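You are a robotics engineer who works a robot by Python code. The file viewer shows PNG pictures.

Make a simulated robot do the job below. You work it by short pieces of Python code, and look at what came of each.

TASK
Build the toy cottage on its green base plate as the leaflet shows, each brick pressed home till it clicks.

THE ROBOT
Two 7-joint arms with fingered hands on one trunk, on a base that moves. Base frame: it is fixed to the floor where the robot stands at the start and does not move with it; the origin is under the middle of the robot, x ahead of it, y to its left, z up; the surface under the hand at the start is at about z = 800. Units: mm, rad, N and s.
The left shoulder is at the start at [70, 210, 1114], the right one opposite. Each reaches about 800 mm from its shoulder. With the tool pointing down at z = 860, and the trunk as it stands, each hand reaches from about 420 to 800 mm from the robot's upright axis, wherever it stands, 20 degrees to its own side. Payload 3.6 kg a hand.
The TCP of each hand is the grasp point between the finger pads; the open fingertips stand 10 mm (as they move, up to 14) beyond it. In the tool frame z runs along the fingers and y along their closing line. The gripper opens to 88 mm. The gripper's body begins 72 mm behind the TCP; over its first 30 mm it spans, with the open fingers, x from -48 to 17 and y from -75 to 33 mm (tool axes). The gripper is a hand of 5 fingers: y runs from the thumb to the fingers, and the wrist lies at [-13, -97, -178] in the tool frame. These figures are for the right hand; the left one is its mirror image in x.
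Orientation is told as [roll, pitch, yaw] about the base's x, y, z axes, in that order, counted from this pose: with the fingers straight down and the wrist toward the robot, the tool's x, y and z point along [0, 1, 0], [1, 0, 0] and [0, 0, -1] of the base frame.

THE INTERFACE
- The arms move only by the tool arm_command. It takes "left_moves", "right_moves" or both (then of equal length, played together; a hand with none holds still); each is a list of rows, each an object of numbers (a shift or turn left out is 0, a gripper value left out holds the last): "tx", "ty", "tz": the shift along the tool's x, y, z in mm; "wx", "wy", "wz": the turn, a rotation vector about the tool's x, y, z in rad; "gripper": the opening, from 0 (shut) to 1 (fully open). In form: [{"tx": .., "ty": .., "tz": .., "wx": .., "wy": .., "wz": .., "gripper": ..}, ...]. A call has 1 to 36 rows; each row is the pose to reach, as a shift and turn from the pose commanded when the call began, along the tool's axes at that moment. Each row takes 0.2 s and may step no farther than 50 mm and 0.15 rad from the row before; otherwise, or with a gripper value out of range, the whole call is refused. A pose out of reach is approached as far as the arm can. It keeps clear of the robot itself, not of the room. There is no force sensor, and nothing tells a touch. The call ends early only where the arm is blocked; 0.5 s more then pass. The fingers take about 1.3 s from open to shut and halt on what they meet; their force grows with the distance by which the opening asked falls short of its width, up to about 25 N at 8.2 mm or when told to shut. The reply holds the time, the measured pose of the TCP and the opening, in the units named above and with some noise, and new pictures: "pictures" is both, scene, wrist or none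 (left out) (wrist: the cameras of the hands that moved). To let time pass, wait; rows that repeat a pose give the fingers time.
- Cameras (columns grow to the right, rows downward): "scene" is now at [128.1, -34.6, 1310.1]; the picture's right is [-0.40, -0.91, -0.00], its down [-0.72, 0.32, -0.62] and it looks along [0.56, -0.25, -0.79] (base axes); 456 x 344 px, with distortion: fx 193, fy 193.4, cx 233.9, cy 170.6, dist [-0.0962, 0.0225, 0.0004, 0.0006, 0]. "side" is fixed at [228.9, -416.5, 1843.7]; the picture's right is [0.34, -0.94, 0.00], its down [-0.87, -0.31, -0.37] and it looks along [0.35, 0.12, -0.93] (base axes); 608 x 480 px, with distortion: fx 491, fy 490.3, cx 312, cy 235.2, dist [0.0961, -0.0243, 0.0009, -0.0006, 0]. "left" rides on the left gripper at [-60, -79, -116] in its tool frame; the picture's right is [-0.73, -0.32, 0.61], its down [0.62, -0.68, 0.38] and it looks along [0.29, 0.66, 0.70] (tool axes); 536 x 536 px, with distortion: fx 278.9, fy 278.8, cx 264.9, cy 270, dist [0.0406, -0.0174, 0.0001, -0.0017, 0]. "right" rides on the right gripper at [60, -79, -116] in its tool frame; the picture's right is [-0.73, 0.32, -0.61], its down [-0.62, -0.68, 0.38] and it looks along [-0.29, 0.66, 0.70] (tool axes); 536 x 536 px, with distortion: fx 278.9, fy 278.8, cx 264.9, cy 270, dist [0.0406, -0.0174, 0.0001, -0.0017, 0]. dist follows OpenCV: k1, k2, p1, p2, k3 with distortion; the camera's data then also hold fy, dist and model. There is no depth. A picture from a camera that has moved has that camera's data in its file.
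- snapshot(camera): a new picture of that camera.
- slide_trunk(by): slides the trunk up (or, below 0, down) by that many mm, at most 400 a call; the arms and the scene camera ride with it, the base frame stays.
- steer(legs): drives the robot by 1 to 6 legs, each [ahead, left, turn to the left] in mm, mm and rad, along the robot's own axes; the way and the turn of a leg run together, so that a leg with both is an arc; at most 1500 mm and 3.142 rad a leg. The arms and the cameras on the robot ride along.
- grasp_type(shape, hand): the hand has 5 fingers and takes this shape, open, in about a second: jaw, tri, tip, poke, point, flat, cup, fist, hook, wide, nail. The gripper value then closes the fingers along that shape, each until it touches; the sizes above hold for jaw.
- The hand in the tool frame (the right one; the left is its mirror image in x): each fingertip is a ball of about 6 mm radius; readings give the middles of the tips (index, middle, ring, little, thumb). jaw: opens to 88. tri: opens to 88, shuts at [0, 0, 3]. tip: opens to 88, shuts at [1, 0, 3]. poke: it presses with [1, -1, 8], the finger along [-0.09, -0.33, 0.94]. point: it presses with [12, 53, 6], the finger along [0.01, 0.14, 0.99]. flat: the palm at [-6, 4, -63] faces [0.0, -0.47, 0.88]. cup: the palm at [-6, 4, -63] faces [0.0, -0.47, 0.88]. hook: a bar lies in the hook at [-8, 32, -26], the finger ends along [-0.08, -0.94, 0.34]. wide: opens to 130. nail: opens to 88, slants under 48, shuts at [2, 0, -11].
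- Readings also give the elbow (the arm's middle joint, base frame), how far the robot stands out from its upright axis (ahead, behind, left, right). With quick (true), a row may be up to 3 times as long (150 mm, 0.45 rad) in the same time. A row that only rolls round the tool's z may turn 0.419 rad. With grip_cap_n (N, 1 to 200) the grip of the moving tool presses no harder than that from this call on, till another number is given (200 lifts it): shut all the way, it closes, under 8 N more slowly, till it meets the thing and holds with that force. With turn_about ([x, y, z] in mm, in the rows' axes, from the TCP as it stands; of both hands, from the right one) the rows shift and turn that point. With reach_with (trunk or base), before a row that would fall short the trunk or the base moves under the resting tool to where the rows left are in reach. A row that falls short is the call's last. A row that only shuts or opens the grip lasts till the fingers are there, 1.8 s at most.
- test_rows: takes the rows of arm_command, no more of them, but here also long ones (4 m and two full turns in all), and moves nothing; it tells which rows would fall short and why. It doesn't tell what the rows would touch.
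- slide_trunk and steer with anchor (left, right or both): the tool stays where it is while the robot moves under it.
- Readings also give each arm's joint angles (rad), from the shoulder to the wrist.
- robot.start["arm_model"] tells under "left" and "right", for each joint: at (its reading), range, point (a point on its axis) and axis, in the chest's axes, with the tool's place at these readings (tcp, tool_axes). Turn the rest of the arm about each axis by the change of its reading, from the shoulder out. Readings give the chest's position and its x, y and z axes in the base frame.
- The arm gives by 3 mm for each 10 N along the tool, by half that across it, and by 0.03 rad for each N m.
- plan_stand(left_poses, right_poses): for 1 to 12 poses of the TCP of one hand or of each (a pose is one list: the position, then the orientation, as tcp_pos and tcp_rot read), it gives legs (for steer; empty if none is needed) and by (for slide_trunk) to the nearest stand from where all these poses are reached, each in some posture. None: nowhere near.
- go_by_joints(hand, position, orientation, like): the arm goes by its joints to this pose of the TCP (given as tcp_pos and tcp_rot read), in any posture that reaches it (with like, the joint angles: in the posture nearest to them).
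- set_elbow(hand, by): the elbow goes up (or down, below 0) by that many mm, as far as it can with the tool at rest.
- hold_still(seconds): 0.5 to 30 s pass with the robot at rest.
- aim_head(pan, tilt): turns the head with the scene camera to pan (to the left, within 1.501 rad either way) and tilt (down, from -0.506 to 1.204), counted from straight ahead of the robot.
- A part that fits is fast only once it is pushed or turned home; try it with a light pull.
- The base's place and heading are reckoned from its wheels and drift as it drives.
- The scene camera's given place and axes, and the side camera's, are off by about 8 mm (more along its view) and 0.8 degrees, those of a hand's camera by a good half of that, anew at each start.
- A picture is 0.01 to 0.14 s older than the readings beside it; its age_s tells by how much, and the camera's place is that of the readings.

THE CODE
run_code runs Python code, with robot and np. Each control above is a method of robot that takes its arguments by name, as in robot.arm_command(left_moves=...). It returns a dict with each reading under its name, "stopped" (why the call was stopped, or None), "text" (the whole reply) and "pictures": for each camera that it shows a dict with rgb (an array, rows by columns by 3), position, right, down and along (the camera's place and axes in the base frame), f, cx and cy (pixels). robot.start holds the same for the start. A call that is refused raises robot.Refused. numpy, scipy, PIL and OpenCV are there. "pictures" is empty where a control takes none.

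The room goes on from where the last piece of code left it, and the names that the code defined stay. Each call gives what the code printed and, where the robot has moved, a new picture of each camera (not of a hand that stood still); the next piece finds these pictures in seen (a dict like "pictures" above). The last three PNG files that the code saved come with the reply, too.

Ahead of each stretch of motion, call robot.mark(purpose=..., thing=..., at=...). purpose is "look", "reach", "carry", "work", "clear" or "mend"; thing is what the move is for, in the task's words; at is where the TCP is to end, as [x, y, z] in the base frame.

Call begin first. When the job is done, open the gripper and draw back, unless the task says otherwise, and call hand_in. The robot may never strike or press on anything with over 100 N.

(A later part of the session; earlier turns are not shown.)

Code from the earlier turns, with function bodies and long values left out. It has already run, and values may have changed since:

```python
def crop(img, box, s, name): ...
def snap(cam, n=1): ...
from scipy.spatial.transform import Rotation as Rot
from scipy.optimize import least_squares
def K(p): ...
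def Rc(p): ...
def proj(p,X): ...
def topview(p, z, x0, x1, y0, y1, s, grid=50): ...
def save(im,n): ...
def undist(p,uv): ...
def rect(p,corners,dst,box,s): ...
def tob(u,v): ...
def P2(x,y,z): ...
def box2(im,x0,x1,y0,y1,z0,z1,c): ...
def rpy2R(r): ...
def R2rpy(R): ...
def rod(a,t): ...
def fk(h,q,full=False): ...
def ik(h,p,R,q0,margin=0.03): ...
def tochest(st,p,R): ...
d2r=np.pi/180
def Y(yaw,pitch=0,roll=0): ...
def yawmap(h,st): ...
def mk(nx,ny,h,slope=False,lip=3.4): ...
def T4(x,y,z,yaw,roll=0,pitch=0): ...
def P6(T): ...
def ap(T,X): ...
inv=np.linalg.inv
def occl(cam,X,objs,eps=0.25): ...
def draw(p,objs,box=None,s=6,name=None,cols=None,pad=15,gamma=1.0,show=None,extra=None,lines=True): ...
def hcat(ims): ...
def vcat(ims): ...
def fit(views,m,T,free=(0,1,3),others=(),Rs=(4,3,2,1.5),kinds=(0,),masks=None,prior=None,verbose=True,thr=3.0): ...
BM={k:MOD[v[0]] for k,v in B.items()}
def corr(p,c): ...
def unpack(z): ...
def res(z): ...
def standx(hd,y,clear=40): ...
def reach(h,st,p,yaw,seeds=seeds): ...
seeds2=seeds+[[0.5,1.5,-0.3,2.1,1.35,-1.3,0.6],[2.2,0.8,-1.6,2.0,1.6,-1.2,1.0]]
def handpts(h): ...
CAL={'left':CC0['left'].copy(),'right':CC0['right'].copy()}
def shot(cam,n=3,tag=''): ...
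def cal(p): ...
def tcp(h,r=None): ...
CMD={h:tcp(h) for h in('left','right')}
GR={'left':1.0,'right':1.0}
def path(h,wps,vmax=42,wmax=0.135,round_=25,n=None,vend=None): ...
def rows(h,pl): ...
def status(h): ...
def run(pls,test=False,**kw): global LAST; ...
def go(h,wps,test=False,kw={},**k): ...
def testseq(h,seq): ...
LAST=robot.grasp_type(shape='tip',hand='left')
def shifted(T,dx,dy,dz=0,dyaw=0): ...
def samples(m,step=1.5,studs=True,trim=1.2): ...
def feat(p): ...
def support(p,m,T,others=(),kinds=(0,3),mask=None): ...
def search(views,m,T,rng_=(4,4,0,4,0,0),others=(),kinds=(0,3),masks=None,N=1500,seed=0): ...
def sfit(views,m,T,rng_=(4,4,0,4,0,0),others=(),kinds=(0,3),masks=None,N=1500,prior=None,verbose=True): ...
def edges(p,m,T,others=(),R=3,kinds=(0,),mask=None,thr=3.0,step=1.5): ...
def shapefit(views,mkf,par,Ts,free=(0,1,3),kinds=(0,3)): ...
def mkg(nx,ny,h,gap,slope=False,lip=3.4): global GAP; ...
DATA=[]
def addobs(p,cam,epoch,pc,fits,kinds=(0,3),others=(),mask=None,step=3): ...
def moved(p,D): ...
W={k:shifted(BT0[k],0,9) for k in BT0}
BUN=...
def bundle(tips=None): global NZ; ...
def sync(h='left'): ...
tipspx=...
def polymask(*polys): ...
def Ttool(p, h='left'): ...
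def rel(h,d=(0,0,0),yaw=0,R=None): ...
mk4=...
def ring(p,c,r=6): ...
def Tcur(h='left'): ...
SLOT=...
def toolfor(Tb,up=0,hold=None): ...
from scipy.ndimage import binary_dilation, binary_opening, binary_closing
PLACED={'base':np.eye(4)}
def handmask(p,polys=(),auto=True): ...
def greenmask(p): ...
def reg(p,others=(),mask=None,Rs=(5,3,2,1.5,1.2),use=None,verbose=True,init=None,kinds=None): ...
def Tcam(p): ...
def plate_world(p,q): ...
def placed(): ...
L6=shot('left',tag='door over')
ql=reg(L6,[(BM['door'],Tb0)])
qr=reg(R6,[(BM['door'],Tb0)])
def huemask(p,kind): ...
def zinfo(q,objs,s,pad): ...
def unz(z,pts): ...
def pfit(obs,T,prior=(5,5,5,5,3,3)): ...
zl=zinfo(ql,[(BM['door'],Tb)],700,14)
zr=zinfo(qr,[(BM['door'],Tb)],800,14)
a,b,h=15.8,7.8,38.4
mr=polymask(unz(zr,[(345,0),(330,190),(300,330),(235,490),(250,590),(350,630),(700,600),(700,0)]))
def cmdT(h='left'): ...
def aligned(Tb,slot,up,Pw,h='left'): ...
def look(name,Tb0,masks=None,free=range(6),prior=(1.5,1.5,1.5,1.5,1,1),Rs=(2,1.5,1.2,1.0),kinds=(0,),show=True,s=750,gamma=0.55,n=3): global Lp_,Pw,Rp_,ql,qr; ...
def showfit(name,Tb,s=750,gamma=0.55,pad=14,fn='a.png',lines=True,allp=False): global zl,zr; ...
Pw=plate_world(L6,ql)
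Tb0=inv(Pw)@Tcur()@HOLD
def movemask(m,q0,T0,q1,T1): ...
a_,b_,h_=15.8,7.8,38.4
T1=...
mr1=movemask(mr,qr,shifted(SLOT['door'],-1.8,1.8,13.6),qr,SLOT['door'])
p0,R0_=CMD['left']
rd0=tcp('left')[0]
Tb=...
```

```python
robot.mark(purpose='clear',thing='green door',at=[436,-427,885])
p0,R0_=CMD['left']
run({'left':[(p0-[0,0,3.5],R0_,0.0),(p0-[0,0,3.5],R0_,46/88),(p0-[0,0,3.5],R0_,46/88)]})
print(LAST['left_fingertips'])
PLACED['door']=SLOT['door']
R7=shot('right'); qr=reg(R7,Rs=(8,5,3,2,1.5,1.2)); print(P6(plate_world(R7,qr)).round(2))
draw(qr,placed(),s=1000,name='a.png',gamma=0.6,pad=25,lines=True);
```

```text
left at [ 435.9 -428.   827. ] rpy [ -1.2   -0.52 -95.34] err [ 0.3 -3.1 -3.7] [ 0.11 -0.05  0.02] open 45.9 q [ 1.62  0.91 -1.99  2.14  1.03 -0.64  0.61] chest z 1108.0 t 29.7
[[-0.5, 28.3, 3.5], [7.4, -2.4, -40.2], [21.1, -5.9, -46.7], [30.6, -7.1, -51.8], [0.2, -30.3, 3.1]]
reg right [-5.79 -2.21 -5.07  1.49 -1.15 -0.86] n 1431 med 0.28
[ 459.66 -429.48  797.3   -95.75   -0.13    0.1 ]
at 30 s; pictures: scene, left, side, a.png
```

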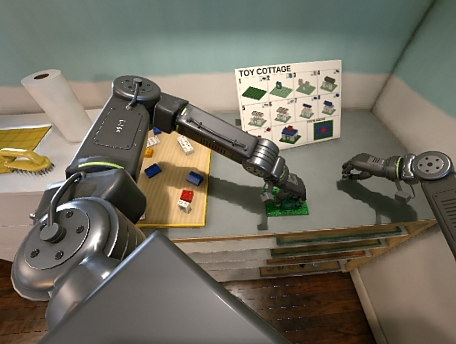

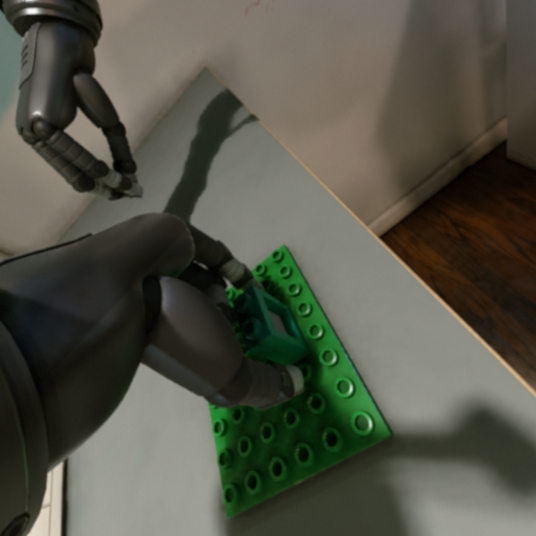

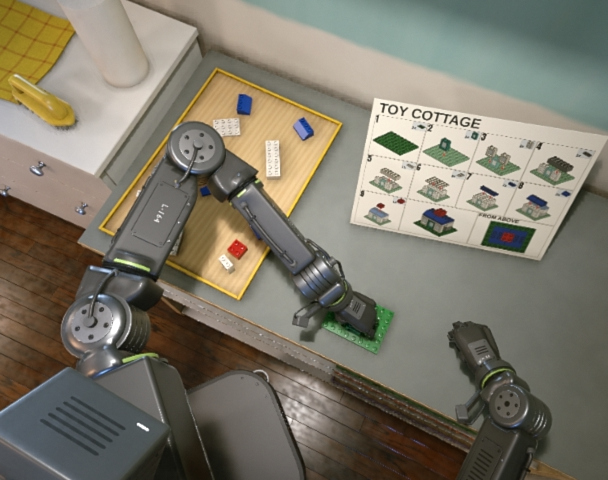

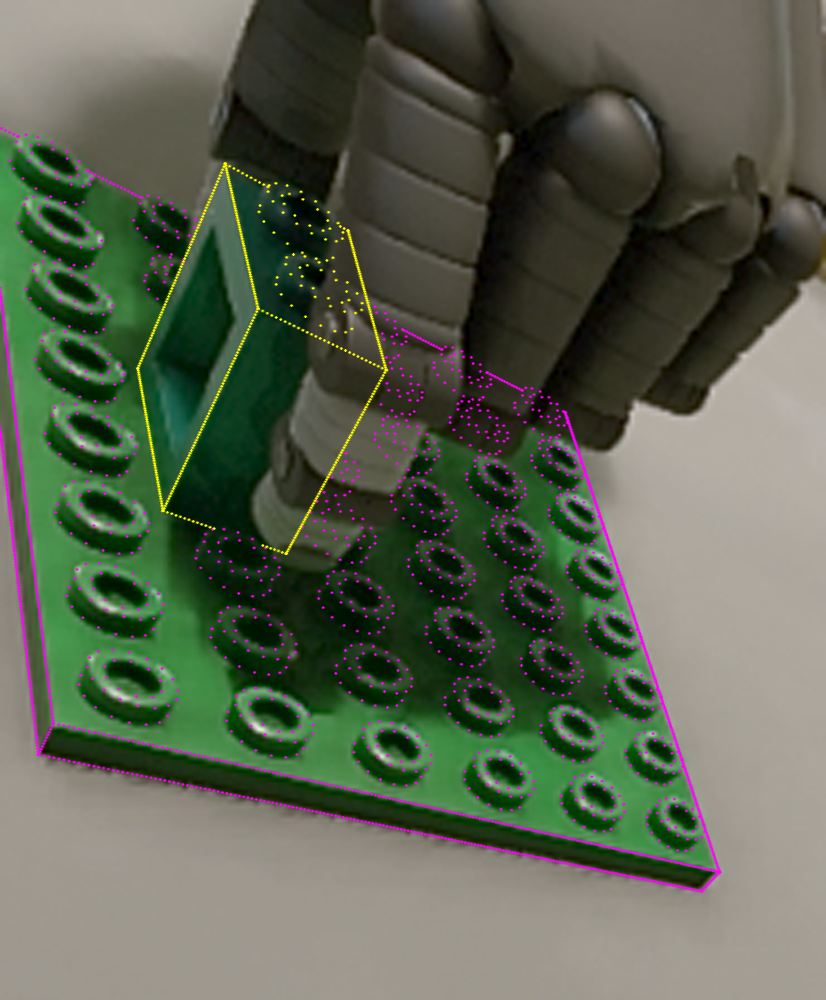

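```python
L7=shot('left'); ql=reg(L7,Rs=(8,5,3,2,1.5,1.2)); Pl=plate_world(L7,ql); print(P6(Pl).round(2))
x=P6(plate_world(R7,qr)); W['base']=T4(x[0]-0.6,x[1]-1.0,796.9,x[3])
ST=(50,-183,-0.787)
qR=LAST['right_joint angles']
for zc in (1200,1240,1280,1320):
    out=[]
    for k,(p_,yaw) in {'winL':((551,111,838),11),'winR':((469,-124,838),-32),'grey':((663,109,812),-11),'white':((749,-116,812),24),'plN':((480,24,810),-79),'wL':((439,-395,840),-6),'wR':((433,-459,840),-6),'H90':((476,-431,815),-96)}.items():
        es=[reach('left',(*ST,zc),np.array(p_)+[0,0,dz],yaw,seeds2) for dz in (0,55)]
        out.append('%s:%d/%d'%(k,es[0][1],es[1][1]))
    pc,Rr=tochest((*ST,zc),*tcp('right')); q,e=ik('right',pc,Rr,qR); print(zc,out,'right',q.round(2),round(e,1))
```

```text
reg left [-2.21  5.37 -1.48 -1.49 -0.53 -1.44] n 728 med 0.23
[ 458.09 -430.74  795.64  -95.71   -0.14    0.38]
1200 ['winL:0/0', 'winR:11/43', 'grey:0/0', 'white:0/0', 'plN:0/0', 'wL:0/0', 'wR:0/0', 'H90:0/0'] right [ 0.96  0.26 -0.93  0.95  1.64 -1.04 -1.22] 0.0
1240 ['winL:0/0', 'winR:0/21', 'grey:0/0', 'white:0/0', 'plN:0/0', 'wL:0/0', 'wR:0/0', 'H90:0/0'] right [ 0.93  0.21 -0.92  0.81  1.66 -1.01 -1.35] 0.1
1280 ['winL:0/0', 'winR:0/0', 'grey:0/0', 'white:0/0', 'plN:0/0', 'wL:0/0', 'wR:0/0', 'H90:0/0'] right [ 0.92  0.11 -0.89  0.58  1.71 -1.   -1.54] 0.1
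1320 ['winL:0/0', 'winR:0/0', 'grey:0/0', 'white:0/0', 'plN:0/0', 'wL:0/0', 'wR:0/0', 'H90:0/0'] right [ 1.01 -0.09 -0.81  0.07  1.79 -1.02 -1.91] 9.1
at 30 s; pictures: none, as the robot has not moved
```

```python
robot.mark(purpose='clear',thing='green door; trunk up for the windows',at=[436,-428,997])
LAST=robot.slide_trunk(by=170,anchor='right'); print(LAST['stopped'],LAST['left_tcp_pos'],LAST['right_tcp_pos'],LAST['right_tcp_rot'],LAST['right_joint angles'],LAST['chest position'])
robot.mark(purpose='reach',thing='first window (step 3)',at=[551,111,838])
LAST=robot.grasp_type(shape='tri',hand='left'); print(LAST['left_fingertips'],LAST['left_opening'],LAST['left_tcp_pos'])
sync('left'); sync('right'); GR['left']=1.0
R8=shot('right'); qr=reg(R8); print(P6(plate_world(R8,qr)).round(2))
Td_=fit([qr],BM['door'],SLOT['door'],free=range(6),others=[(BM['base'],np.eye(4))],Rs=(1.5,1.2),prior=(1,1,1,1,1,1))
draw(qr,placed(),s=1000,name='a.png',gamma=0.6,pad=25,lines=False)
wps=[((560,-200,930),Y(-45)),((560,60,895),Y(5)),((551,111,870),Y(11.3),36/88)]
go('left',wps,test=True)
testseq('left',[((560,-200,930),-45),((551,111,880),11),((551,111,836),11),((551,111,895),11),((590,-180,895),0),((439,-395,880),-6),((439,-395,832),-6),((439,-395,890),-6),((469,-124,880),-32),((469,-124,836),-32),((469,-124,890),-32),((433,-459,895),-6),((433,-459,832),-6)]);
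```

```text
None [435.8, -426.9, 997.9] [472.2, -616.3, 868.6] [-0.069, -0.264, 0.681] [0.904, 0.15, -0.904, 0.679, 1.686, -0.993, -1.482] [53.2, -183.1, 1275.9]
[[-7.2, 49.3, 3.0], [8.5, 44.3, 4.1], [21.1, -5.9, -46.7], [30.6, -7.1, -51.8], [1.5, -48.3, 2.6]] 84.8 [435.8, -426.9, 998.2]
reg right [ 0.43  1.13 -0.57 -0.    0.04  0.04] n 1664 med 0.28
[ 459.57 -429.18  797.06  -95.79    0.02    0.03]
fit [ -0.64 -23.68   5.42   0.02   0.    -0.43] n [120] med 0.1
16 rows: every row is in reach
left fingertips at the last pose, as now bent (base frame): [[601.0, 113.0, 866.0], [593.0, 127.0, 865.0], [541.0, 130.0, 916.0], [538.0, 140.0, 921.0], [503.0, 102.0, 868.0]]
left hand would fall short: row 9 (row 9: joint 3, 6 at its end (1 is at the shoulder); short by 171.0 mm and 0.279 rad; another posture of the arm reaches the last pose; with reach_with the robot looks for a place from which the rows are in reach)
at 34 s; pictures: scene, left, side, a.png
```

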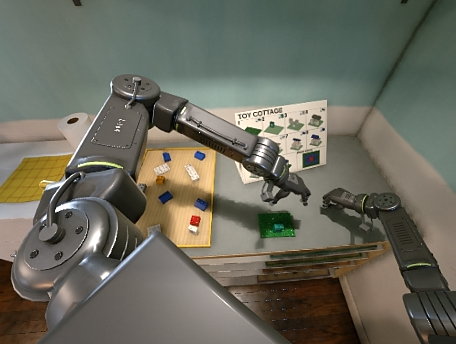

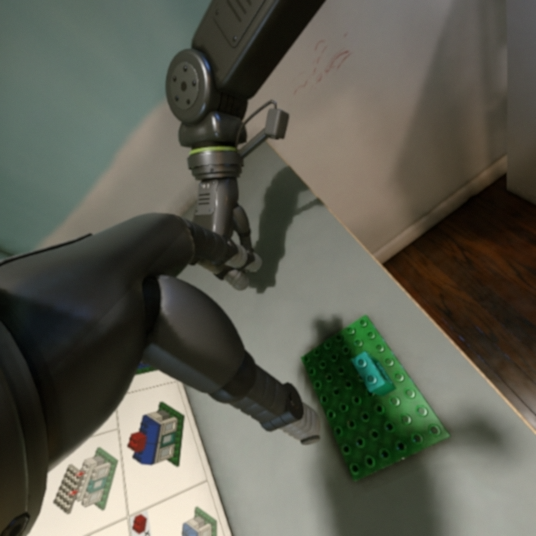

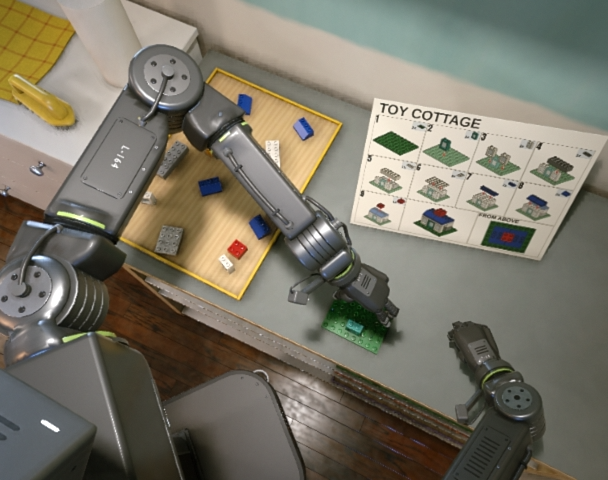

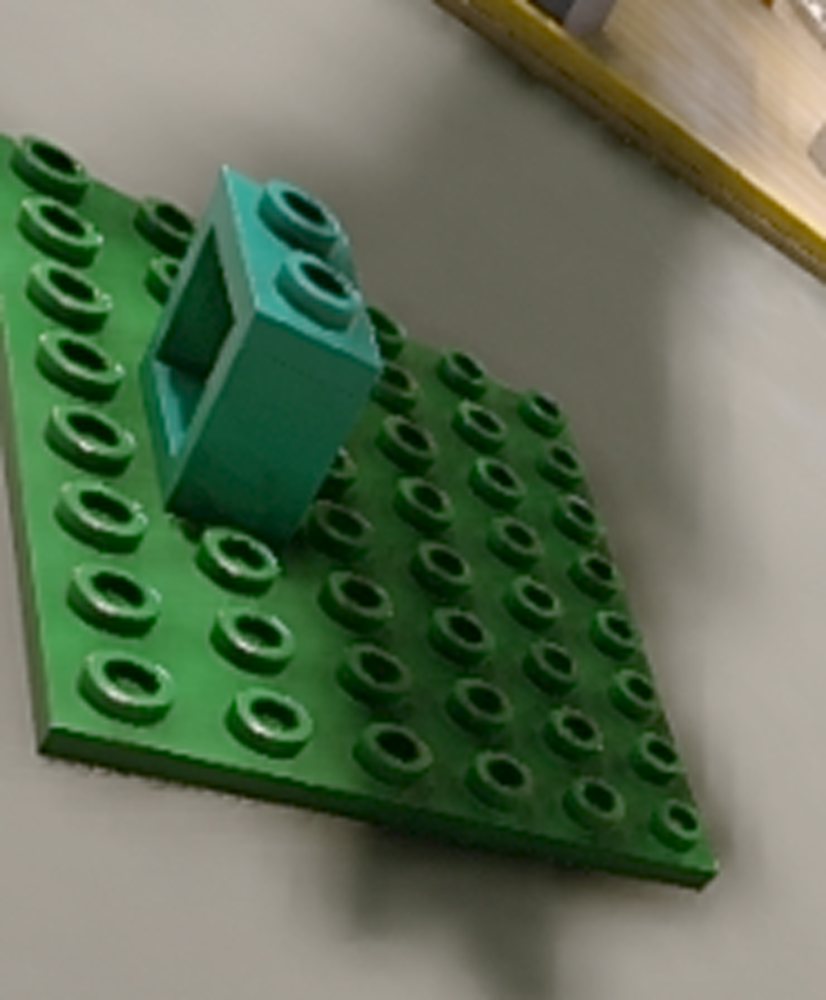

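```python
testseq('left',[((500,-230,920),-55),((469,-124,875),-32),((469,-124,836),-32),((469,-124,885),-32),((500,-280,885),-20),((439,-395,875),-6),((439,-395,832),-6),((439,-395,885),-6),((580,-200,890),-10),((551,111,875),11),((551,111,836),11),((551,111,895),11),((590,-180,895),0),((433,-459,885),-6),((433,-459,832),-6)]);
testseq('left',[((560,-200,930),-45),((551,111,880),11),((551,111,836),11),((551,111,895),11),((590,-180,895),0),((439,-395,880),-6),((439,-395,832),-6),((439,-395,880),-6),((540,-290,880),-30),((530,-150,875),-35),((469,-124,870),-32),((469,-124,836),-32),((469,-124,885),-32),((500,-280,885),-20),((433,-459,890),-6),((433,-459,832),-6)]);
```

```text
every row is in reach
every row is in reach
at 34 s; pictures: scene, side
```

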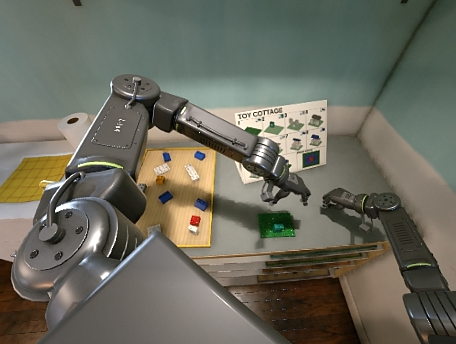

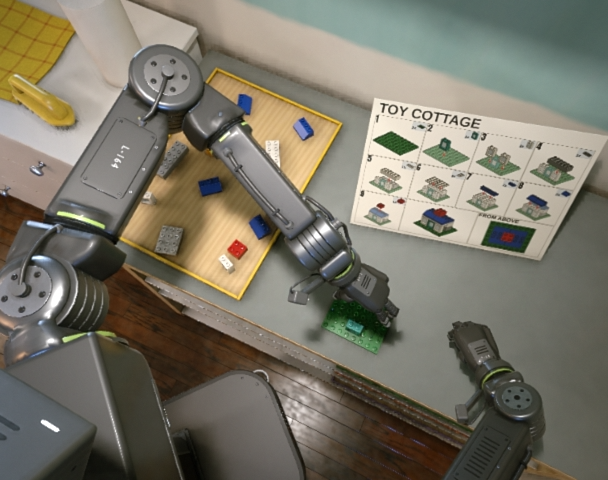

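```python
robot.mark(purpose='reach',thing='near window (step 3)',at=[470,-125,838])
wps=[((500,-230,920),Y(-55),0.6),((470,-125,868),Y(-32),34/88)]
r=go('left',wps,test=True)
if 'every row' in r['text']:
    go('left',wps); print(LAST['left_fingertips'])
    Lq=shot('left',tag='winR hover'); cq=cal(Lq)
    FF={k:sfit([cq],BM[k],W[k],(5,5,0,5,0,0),others=[(BM[j],W[j]) for j in('winR','red','s4') if j!=k]) for k in('winR','red','s4')}
    print([P6(W[k])[:4].round(1) for k in FF])
    draw(cq,[(BM[k],FF[k]) for k in FF],s=1100,name='a.png',extra=tipspx(Lq),gamma=0.8,pad=50);
```

```text
10 rows: every row is in reach
left fingertips at the last pose, as now bent (base frame): [[508.0, -157.0, 864.0], [512.0, -142.0, 863.0], [476.0, -104.0, 914.0], [480.0, -95.0, 919.0], [429.0, -98.0, 866.0]]
left at [ 468.9 -123.8  867.2] rpy [  0.17  -0.17 -31.91] err [-1.1  1.2 -0.8] [ 0.05 -0.24  0.09] open 34.3 q [ 0.94  1.59 -2.15  2.39 -0.34 -0.98  1.98] chest z 1279.2 t 36.4
[[-6.6, 22.9, 3.1], [7.3, 22.3, 2.7], [21.1, -5.9, -46.7], [30.6, -7.1, -51.8], [-0.3, -23.4, 2.1]]
fit [ 471.21 -125.29  801.92   60.64    0.      0.  ] n [162] med 0.2
fit [ 513.24 -130.04  801.92  -16.78    0.      0.  ] n [146] med 0.36
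fit [ 579.59 -153.85  801.92 -126.6     0.      0.  ] n [145] med 0.27
[array([ 469.6, -125. ,  801.9,   57.8]), array([ 510.6, -129.6,  801.9,  -18.3]), array([ 578.1, -153.7,  801.9, -128.2])]
at 36 s; pictures: scene, left, side, a.png
```

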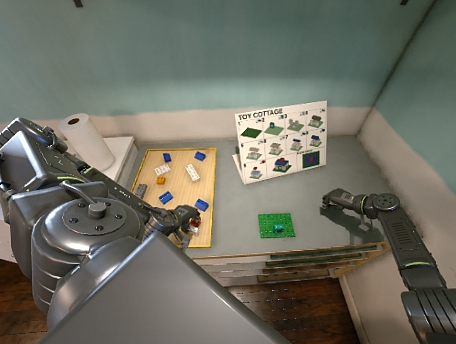

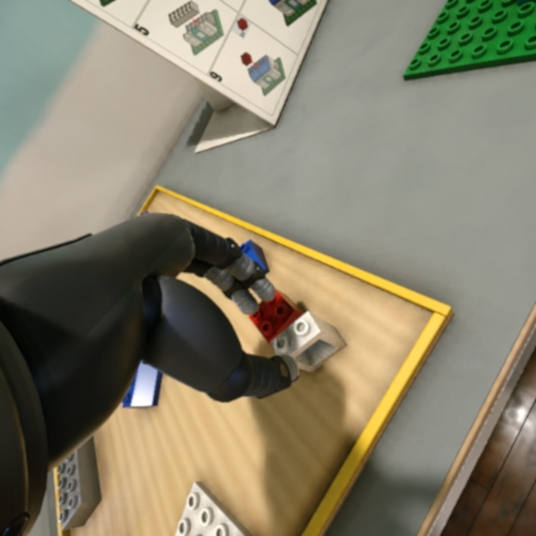

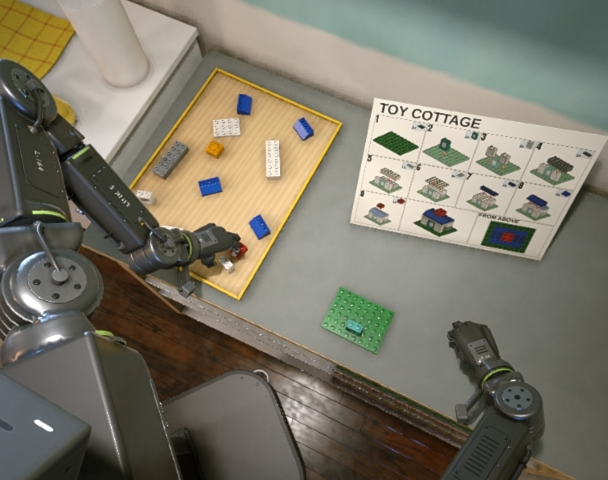

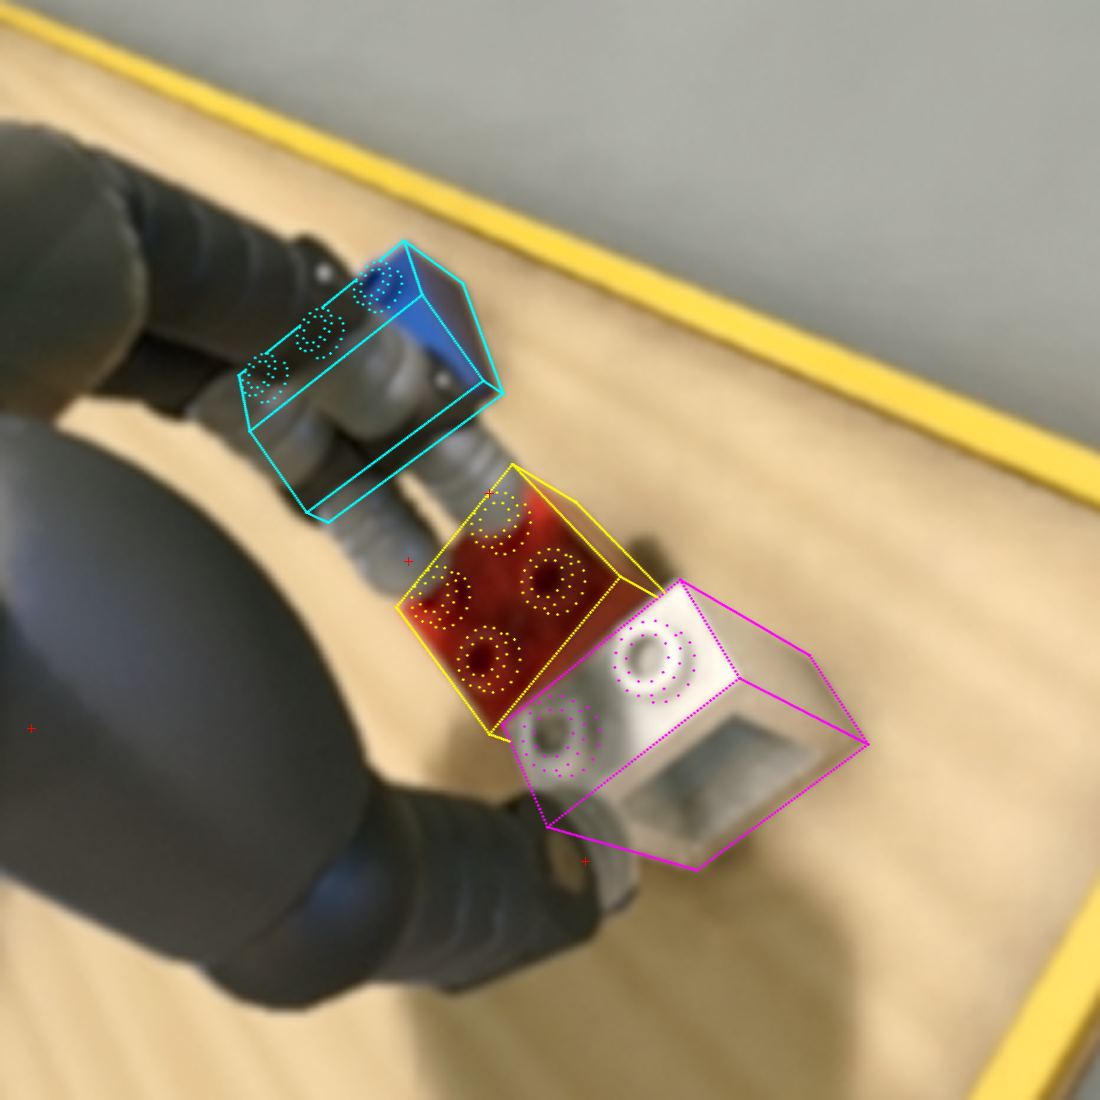

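```python
# stud height from the sharp camera
for sh in (3.2,3.6,4.0,4.5):
    SH=sh; q=reg(R8,verbose=False,Rs=(2,1.5,1.2)); X,u,n,w=edges(q,BM['base'],np.eye(4),[(BM['door'],SLOT['door'])],1.2,(0,1,2,3))
    e=np.abs(((proj(q,X)-u)*n).sum(1)); Xs,_,kd=samples(BM['base'])
    print(sh,len(X),np.median(e).round(3),[ (np.round(z,1),np.mean(((proj(q,X)-u)*n).sum(1)[np.abs(X[:,2]-z)<.01]*np.sign((n*(proj(q,X+[0,0,1])-proj(q,X))).sum(1))[np.abs(X[:,2]-z)<.01]).round(2)) for z in (0,6.4,6.4+sh)])
SH=3.6
for d in DATA:
    if 'base' in d[3]: d[3]['base0']=d[3].pop('base')
BM['base0']=BM['base']; W['base0']=T4(459.9,-430.7,796.5,-97.8)
def addplate(p,key,others,Pinit):
    Wb=W['base']; W['base']=Pinit; q=reg(p,others,use=['base']); W['base']=Wb
    gm=~binary_dilation(greenmask(p),iterations=2)
    DATA.append((p,p['cam'],1,{key:edges(q,BM['base'],np.eye(4),others,1.2,(0,3),gm,step=3)}))
dp=PLACED.pop('door')
addplate(L6,'base0',[(BM['door'],shifted(dp,-2,2,13.6))],W['base0'])
addplate(L7,'base',[(BM['door'],dp)],W['base']); addplate(R8,'base',[(BM['door'],dp)],W['base'])
PLACED['door']=dp
addobs(Lq,'left',1,cq,{k:FF[k] for k in('winR','red')},kinds=(0,),others=[(BM['winR'],shifted(FF['winR'],0,0,0.0))][:0],mask=polymask([(0,200),(230,230),(275,285),(262,305),(245,320),(300,365),(290,385),(0,420)]))
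import inspect
def bundle(tips=None):
    global NZ
    ks=[k for k in W if any(k in d[3] for d in DATA)]; nD=len(DATA)
    def un(z):
        o=dict(left=z[0:6],right=z[6:12],side=z[12:18],drift=z[18:21],zf=z[21],zb=z[22])
        Ts={k:T4(z[23+3*i],z[24+3*i],z[22] if k.startswith('base') else z[21],z[25+3*i]) for i,k in enumerate(ks)}
        return o,Ts,z[23+3*len(ks):].reshape(nD,6)
    def res(z):
        o,Ts,nz=un(z); r=[]; D=T4(o['drift'][0],o['drift'][1],0,o['drift'][2])
        for (p,cam,ep,ob),e in zip(DATA,nz):
            q=corr(p,o[cam]+(e if cam!='side' else 0))
            if ep==0: q=moved(q,D)
            for k,(X,u,n,w) in ob.items():
                if len(X): r.append(((proj(q,ap(Ts[k],X))-u)*n).sum(1)*w*min(1,(25/len(X))**0.5)/0.3)
        r=np.concatenate(r); r=np.sign(r)*np.sqrt(2*np.log1p(r*r/2))
        pr=[o['left']/[3,3,4,.3,.3,.3],o['right']/[3,3,4,.3,.3,.3],o['side']/[5,5,8,.5,.5,.5],(nz/[.9,.9,.9,.12,.12,.12]).ravel(),o['drift']/[10,10,1]]
        if tips is not None: pr.append(tips(o))
        return np.concatenate([r]+pr)
    z0=np.r_[BUN['left'],BUN['right'],BUN['side'],BUN['drift'],BUN['zf'],BUN['zb'],np.concatenate([P6(W[k])[[0,1,3]] for k in ks]),np.zeros(nD*6)]
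    s=least_squares(res,z0,x_scale='jac',max_nfev=25); o,Ts,NZ=un(s.x)
    sd_=np.sqrt(np.diag(inv(s.jac.T@s.jac)))
    BUN.update(o); W.update(Ts); CAL['left']=o['left']; CAL['right']=o['right']
    print({k:np.round(v,2) for k,v in o.items()}); print('sd',sd_[:23].round(2)); print('noise',NZ[:,:3].round(1).tolist())
old=CAL['left'].copy(); bundle()
RL=Rc(Lq)@Ttool(Lq)[:3,:3]; print('left cam shift in tool axes',RL.T@old[:3],RL.T@CAL['left'][:3])
print(P6(W['winR']).round(1),P6(W['base']).round(1)); cq=cal(Lq); Tw=fit([cq],BM['winR'],W['winR'],Rs=(2,1.5,1.2))
```

```text
3.2 1499 0.483 [(np.int64(0), np.float64(0.24)), (np.float64(6.4), np.float64(0.19)), (np.float64(9.6), np.float64(-0.28))]
3.6 1502 0.308 [(np.int64(0), np.float64(0.19)), (np.float64(6.4), np.float64(0.27)), (np.float64(10.0), np.float64(-0.14))]
4.0 1504 0.223 [(np.int64(0), np.float64(0.02)), (np.float64(6.4), np.float64(0.07)), (np.float64(10.4), np.float64(-0.05))]
4.5 1496 0.267 [(np.int64(0), np.float64(-0.16)), (np.float64(6.4), np.float64(-0.14)), (np.float64(10.9), np.float64(0.08))]
reg left [ 0.28  3.62 -1.71 -0.18  0.09 -0.08] n 626 med 0.24
reg left [-8.35 -4.22 -0.83  1.16 -1.94  0.7 ] n 551 med 0.32
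reg right [-0.17  1.28 -0.37 -0.05 -0.04 -0.02] n 1495 med 0.25
{'left': array([ 0.53, -1.24,  0.8 , -0.07, -0.15,  0.5 ]), 'right': array([ 0.78,  1.39, -7.22, -0.25, -0.11, -0.14]), 'side': array([-1.38,  9.79, -0.65,  0.28,  0.18,  0.17]), 'drift': array([-1.26, -1.78,  0.69]), 'zf': np.float64(801.55), 'zb': np.float64(796.11)}
sd [1.34 1.07 1.56 0.08 0.09 0.09 1.61 1.19 1.49 0.1  0.09 0.1  2.15 2.13 2.11 0.09 0.11 0.12 0.93 1.22 0.1  2.14 2.13]
noise [[-0.6, 0.4, 0.4], [1.5, -0.2, -0.8], [0.0, -0.0, 0.0], [0.0, -0.0, -0.0], [0.1, -0.9, -0.0], [0.3, -0.4, 0.7], [-0.8, 0.6, 0.3], [0.4, 0.1, 1.1], [0.3, 1.4, 0.1], [-1.6, -1.1, -1.1], [-0.6, -0.3, 0.1], [1.2, 0.4, -1.2]]
left cam shift in tool axes [-1.13241225  2.20488801  0.73361156] [-0.93248772  1.19586372  0.40114709]
[ 468.2 -124.9  801.5   60.5    0.     0. ] [ 458.4 -429.   796.1  -95.9    0.     0. ]
fit [ 470.15 -124.74  801.55   60.81    0.      0.  ] n [143] med 0.15
at 36 s; pictures: none, as the robot has not moved
```

```python
SH=4.0
def to_reading(p,R,h='left'):
    """command that should bring the reading to (p,R), given the present offset"""
    a,Ra=tcp(h); return CMD[h][0]+(np.array(p,float)-a),R@Ra.T@CMD[h][1]
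Rg=Y(-29.5); pg=Tw[:3,3]+[0,0,36.2]-Rg@np.array([0.4,0,0])
p1,R1=to_reading(pg,Rg)
pl=path('left',[(p1,R1,30/88)],n=3)
run({'left':pl+[(p1,R1,0.0)]},grip_cap_n=15); print(LAST['left_fingertips'])
Lq=shot('left',tag='winR closed'); cq=cal(Lq)
draw(cq,[(BM['winR'],Tw)],s=900,name='a.png',extra=tipspx(Lq),gamma=0.7,pad=30); zl=draw.last
```

```text
left at [ 471.7 -126.1  838. ] rpy [ -0.06   0.06 -29.45] err [ 0.7  0.2 -0.5] [ 0.04 -0.16  0.14] open 5.8 q [ 0.9   1.47 -2.17  2.3  -0.37 -1.02  2.1 ] chest z 1279.2 t 38.8
[[-6.9, 6.0, 4.3], [7.2, 8.1, 2.4], [20.8, -6.8, -48.4], [30.2, -7.0, -51.9], [0.2, -10.1, 1.6]]
at 39 s; pictures: scene, left, side, a.png
```

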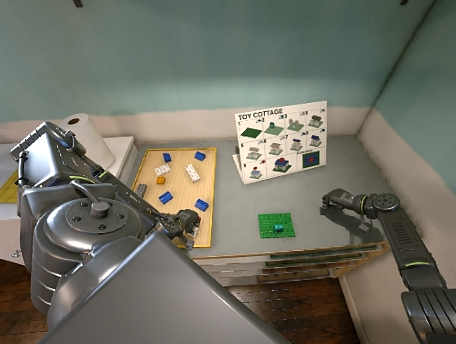

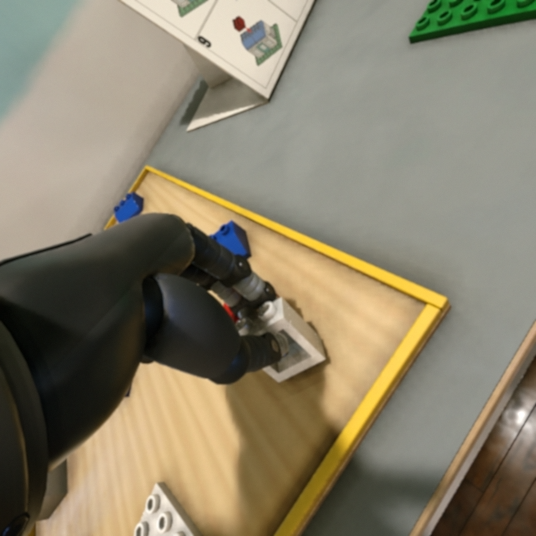

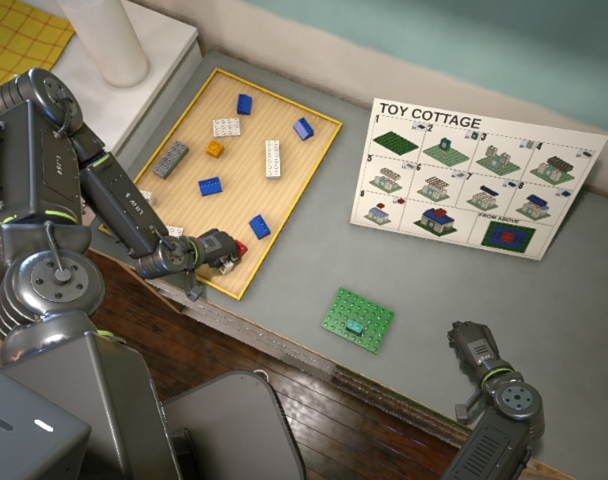

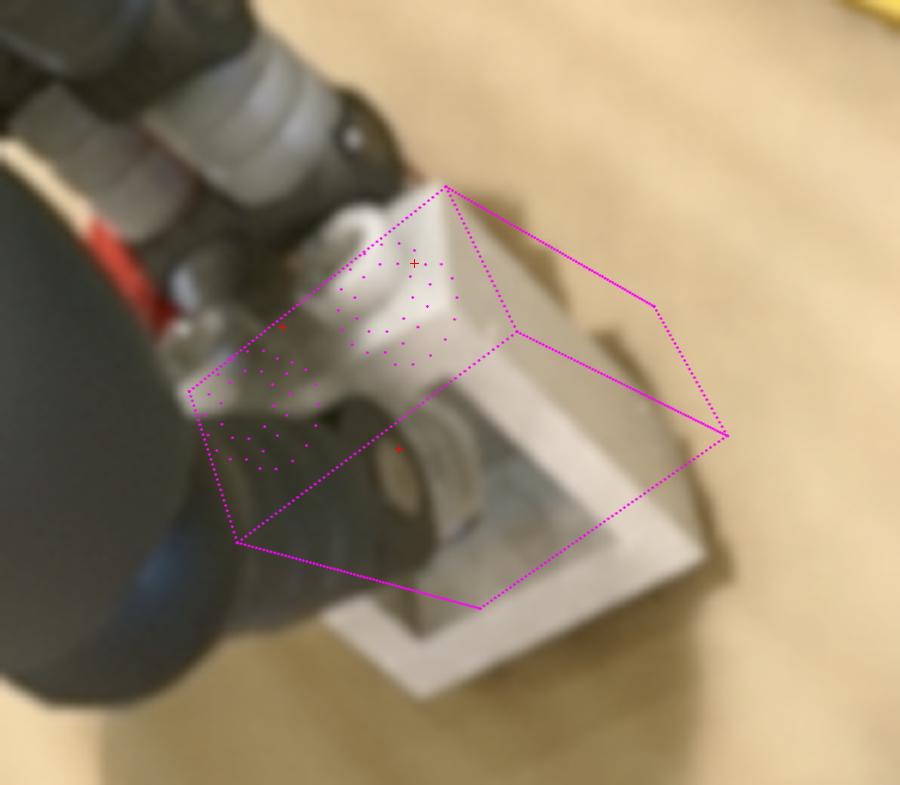

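```python
# window's local -y is at yaw 60.5-90 = the fingers' side, so the thumb is at local +y; the end toward the camera is local -x
T0=Tw@T4(0,0,34,0)@T4(0,0,0,0,20,0)@T4(0,0,-34,0)
T1=pfit([(cq,[(-a_,-b_,h_),(-a_,b_,h_),(-a_,b_,0),(a_,b_,0),(-a_,-b_,0)],unz(zl,[(442,180),(450,302),(707,553),(420,698),(662,415)]))],T0,prior=(6,6,4,15,30,15))
mkw=polymask(unz(zl,[(0,0),(350,80),(410,180),(330,220),(190,330),(190,410),(420,400),(480,450),(480,530),(320,615),(200,720),(0,720)]))
T1=fit([cq],BM['winR'],T1,free=range(6),Rs=(1.5,1.2),masks=[mkw],prior=(2,2,2,2,2,2))
print(ap(T1,BM['winR']['V']).round(1)); print('tips in window frame',ap(inv(T1)@Ttool(Lq),LAST['left_fingertips']).round(1))
Rq=shot('right'); Sq=shot('side'); Cq=snap('scene',3)
a=draw(cq,[(BM['winR'],T1)],s=800,extra=tipspx(Lq),gamma=0.7,pad=20)
save(a,'a.png'); crop(Sq['rgb'],(190,220,270,290),10,'b.png')
```

```text
pfit [ 462.42 -116.36  809.1    55.43   20.16   -3.2 ] [-1.1 -0.1  0.6  0.1 -0.4 -0.5 -0.1 -0.1  1.   0.7]
fit [ 462.94 -115.91  807.6    54.78   21.85   -2.54] n [113] med 0.13
[[ 459.8 -133.   804. ]
 [ 447.7 -124.8  809.8]
 [ 458.5 -134.3  845.4]
 [ 470.6 -142.5  839.6]
 [ 478.2 -107.1  805.4]
 [ 466.   -98.8  811.2]
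 [ 476.8 -108.4  846.9]
 [ 488.9 -116.6  841. ]]
tips in window frame [[-8.4 -8.4 31.9]
 [ 5.9 -8.6 33.3]
 [20.3 25.1 73.9]
 [29.8 27.3 76.4]
 [-2.8  8.  28. ]]
at 39 s; pictures: a.png, b.png
```

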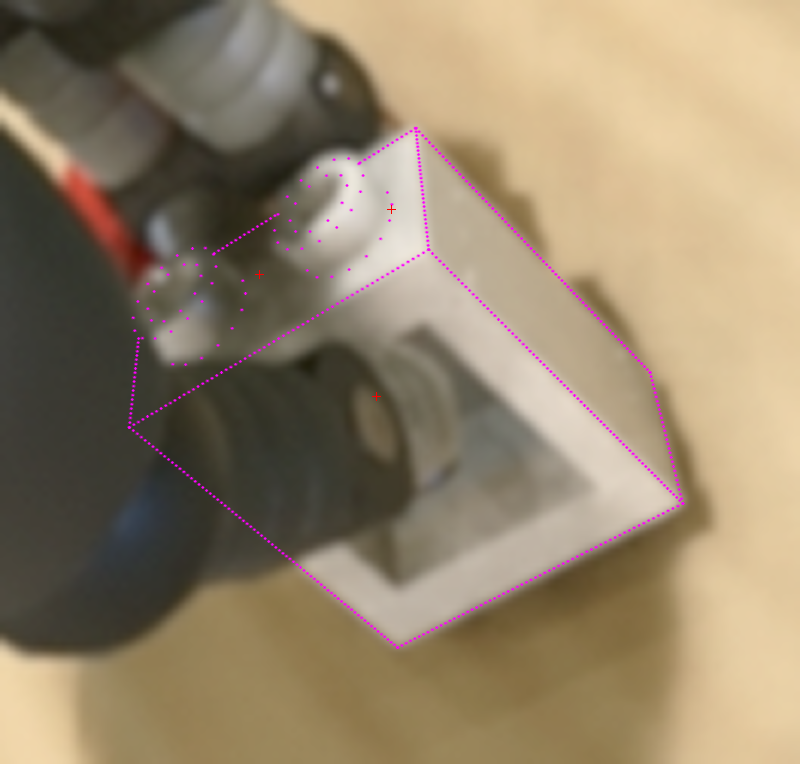

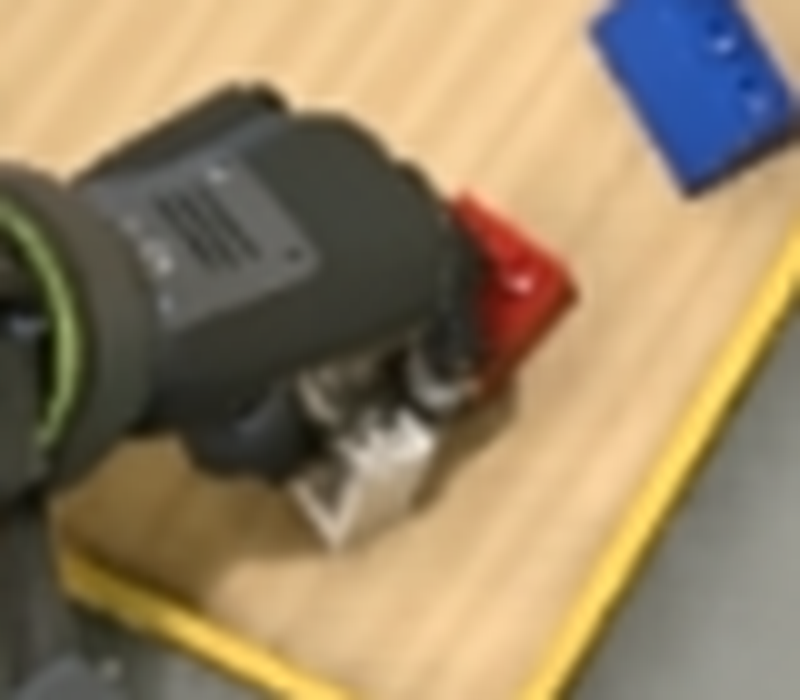

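```python
HOLD=inv(Ttool(Lq))@T1
SLOT['winR']=T4(-32,-24,6.4,180); SLOT['winL']=T4(32,-24,6.4,180)
pt_,Rt=toolfor(W['base']@shifted(SLOT['winR'],-9,0,13)); print(pt_,R2rpy(Rt)/d2r)
robot.mark(purpose='carry',thing='window to the left of the door',at=[float(v) for v in toolfor(W['base']@SLOT['winR'])[0]])
sync(); p0,R0_=CMD['left']
Rmid=(Rot.from_rotvec(0.6*Rot.from_matrix(Rt@R0_.T).as_rotvec())*Rot.from_matrix(R0_)).as_matrix()
wps=[(p0+[0,0,48],R0_),((490,-260,885),Rmid),(pt_+[3,22,22],Rt),(pt_,Rt)]
r=go('left',wps,test=True)
if 'every row' in r['text']:
    go('left',wps); print(LAST['left_fingertips'])
    Tb0=inv(W['base'])@Tcur()@HOLD
    look('winR',Tb0); Tb0=inv(Pw)@Tcur()@HOLD; print(P6(Tb0).round(1))
    showfit('winR',Tb0,gamma=0.7,pad=20)
```

```text
[ 439.25210156 -387.76966824  848.68131677] [ -4.88963858 -21.42334927   0.26959348]
10 rows: every row is in reach
left fingertips at the last pose, as now bent (base frame): [[445.0, -395.0, 848.0], [447.0, -381.0, 849.0], [415.0, -363.0, 890.0], [413.0, -354.0, 893.0], [429.0, -388.0, 844.0]]
left at [ 438.3 -389.2  850.2] rpy [ -5.04 -21.31   0.29] err [-1.  -1.4  1.5] [-0.14  0.11 -0.04] open 3.9 q [-0.18 -0.02 -0.55  1.84 -1.09 -1.35  1.38] chest z 1278.3 t 42.9
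[[-7.2, 2.5, 2.7], [7.8, 2.7, 1.6], [21.0, -2.7, -55.4], [31.2, -5.1, -59.5], [-1.1, -7.1, 1.2]]
reg left [ 1.73  1.17 -0.85 -0.09  0.09 -0.07] n 693 med 0.28
reg right [ 1.62 -0.55 -0.72  0.1   0.07 -0.01] n 1759 med 0.2
plate [ 459.56 -428.33  797.3   -95.9    -0.1    -0.1 ] [ 458.26 -428.43  794.69  -95.88    0.1     0.05]
[-38.5 -26.   19.8 179.9  -0.    0.1]
split 756
at 43 s; pictures: scene, left, side, a.png
```

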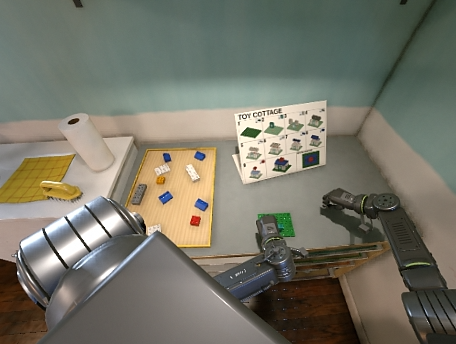

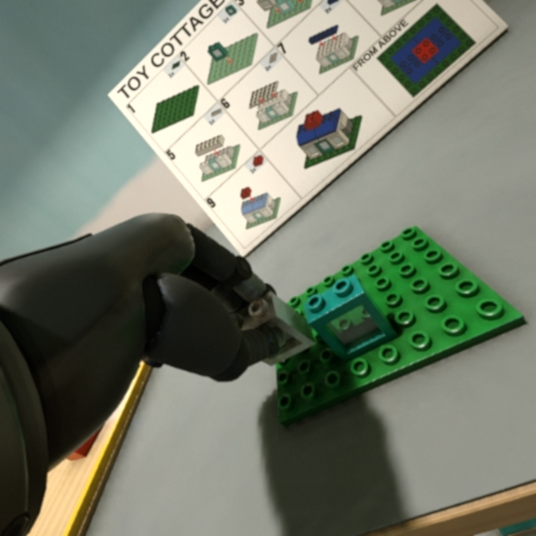

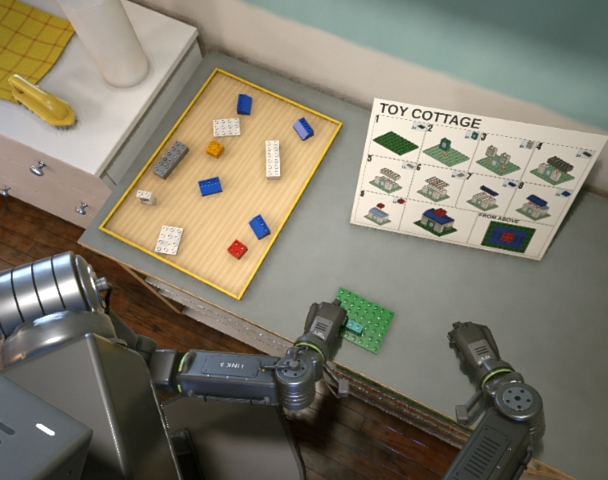

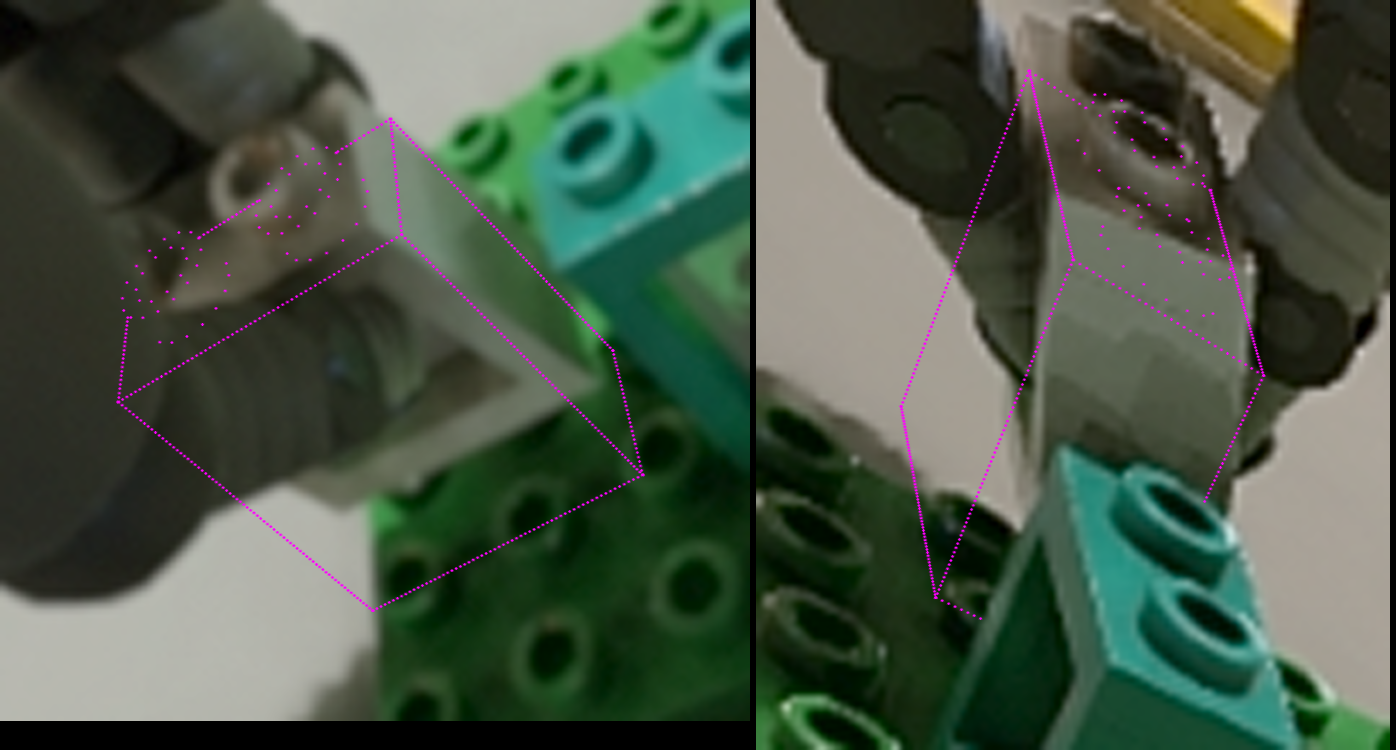

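```python
T1=pfit([(ql,[(-a_,-b_,h_),(-a_,b_,h_),(-a_,b_,0),(a_,b_,0)],unz(zl,[(345,88),(365,218),(600,380),(335,510)])),
         (qr,[(-a_,b_,h_),(-a_,-b_,h_),(a_,b_,h_)],unz(zr,[(302,193),(499,262),(269,15)]))],Tb0,prior=(8,8,8,15,30,15))
mkl=polymask(unz(zl,[(0,0),(330,20),(365,85),(320,95),(230,130),(150,230),(165,315),(370,285),(425,350),(420,400),(290,490),(150,600),(0,600)]))
Tb=fit([ql,qr],BM['winR'],T1,free=range(6),others=placed(),Rs=(1.5,1.2,1.0),masks=[mkl,None],prior=(1,1,1,1,1,1))
showfit('winR',Tb,gamma=0.7,pad=20)
print('tips in window frame',ap(inv(Tb)@inv(Pw)@Tcur(),LAST['left_fingertips']).round(1))
HOLD=inv(Tcur())@Pw@Tb; print('hand rpy for upright',R2rpy(toolfor(Pw@SLOT['winR'])[1])/d2r)
```

```text
pfit [-37.85 -18.71  27.69 177.92 -14.95   0.17] [-1.2 -1.4  0.6  1.1 -0.3  0.2  0.6 -0.  -0.5 -0.4  0.7  1.7  0.1 -0.3]
fit [-37.75 -19.27  27.63 177.83 -14.31   0.17] n [98, 115] med 0.3
split 756
tips in window frame [[-8.3 -4.2 24. ]
 [ 6.6 -2.4 24.4]
 [20.7 12.2 79.5]
 [30.6 16.4 82.8]
 [-3.5  6.2 23.9]]
hand rpy for upright [-2.80082493 -7.16186723  1.85055713]
at 43 s; pictures: a.png
```

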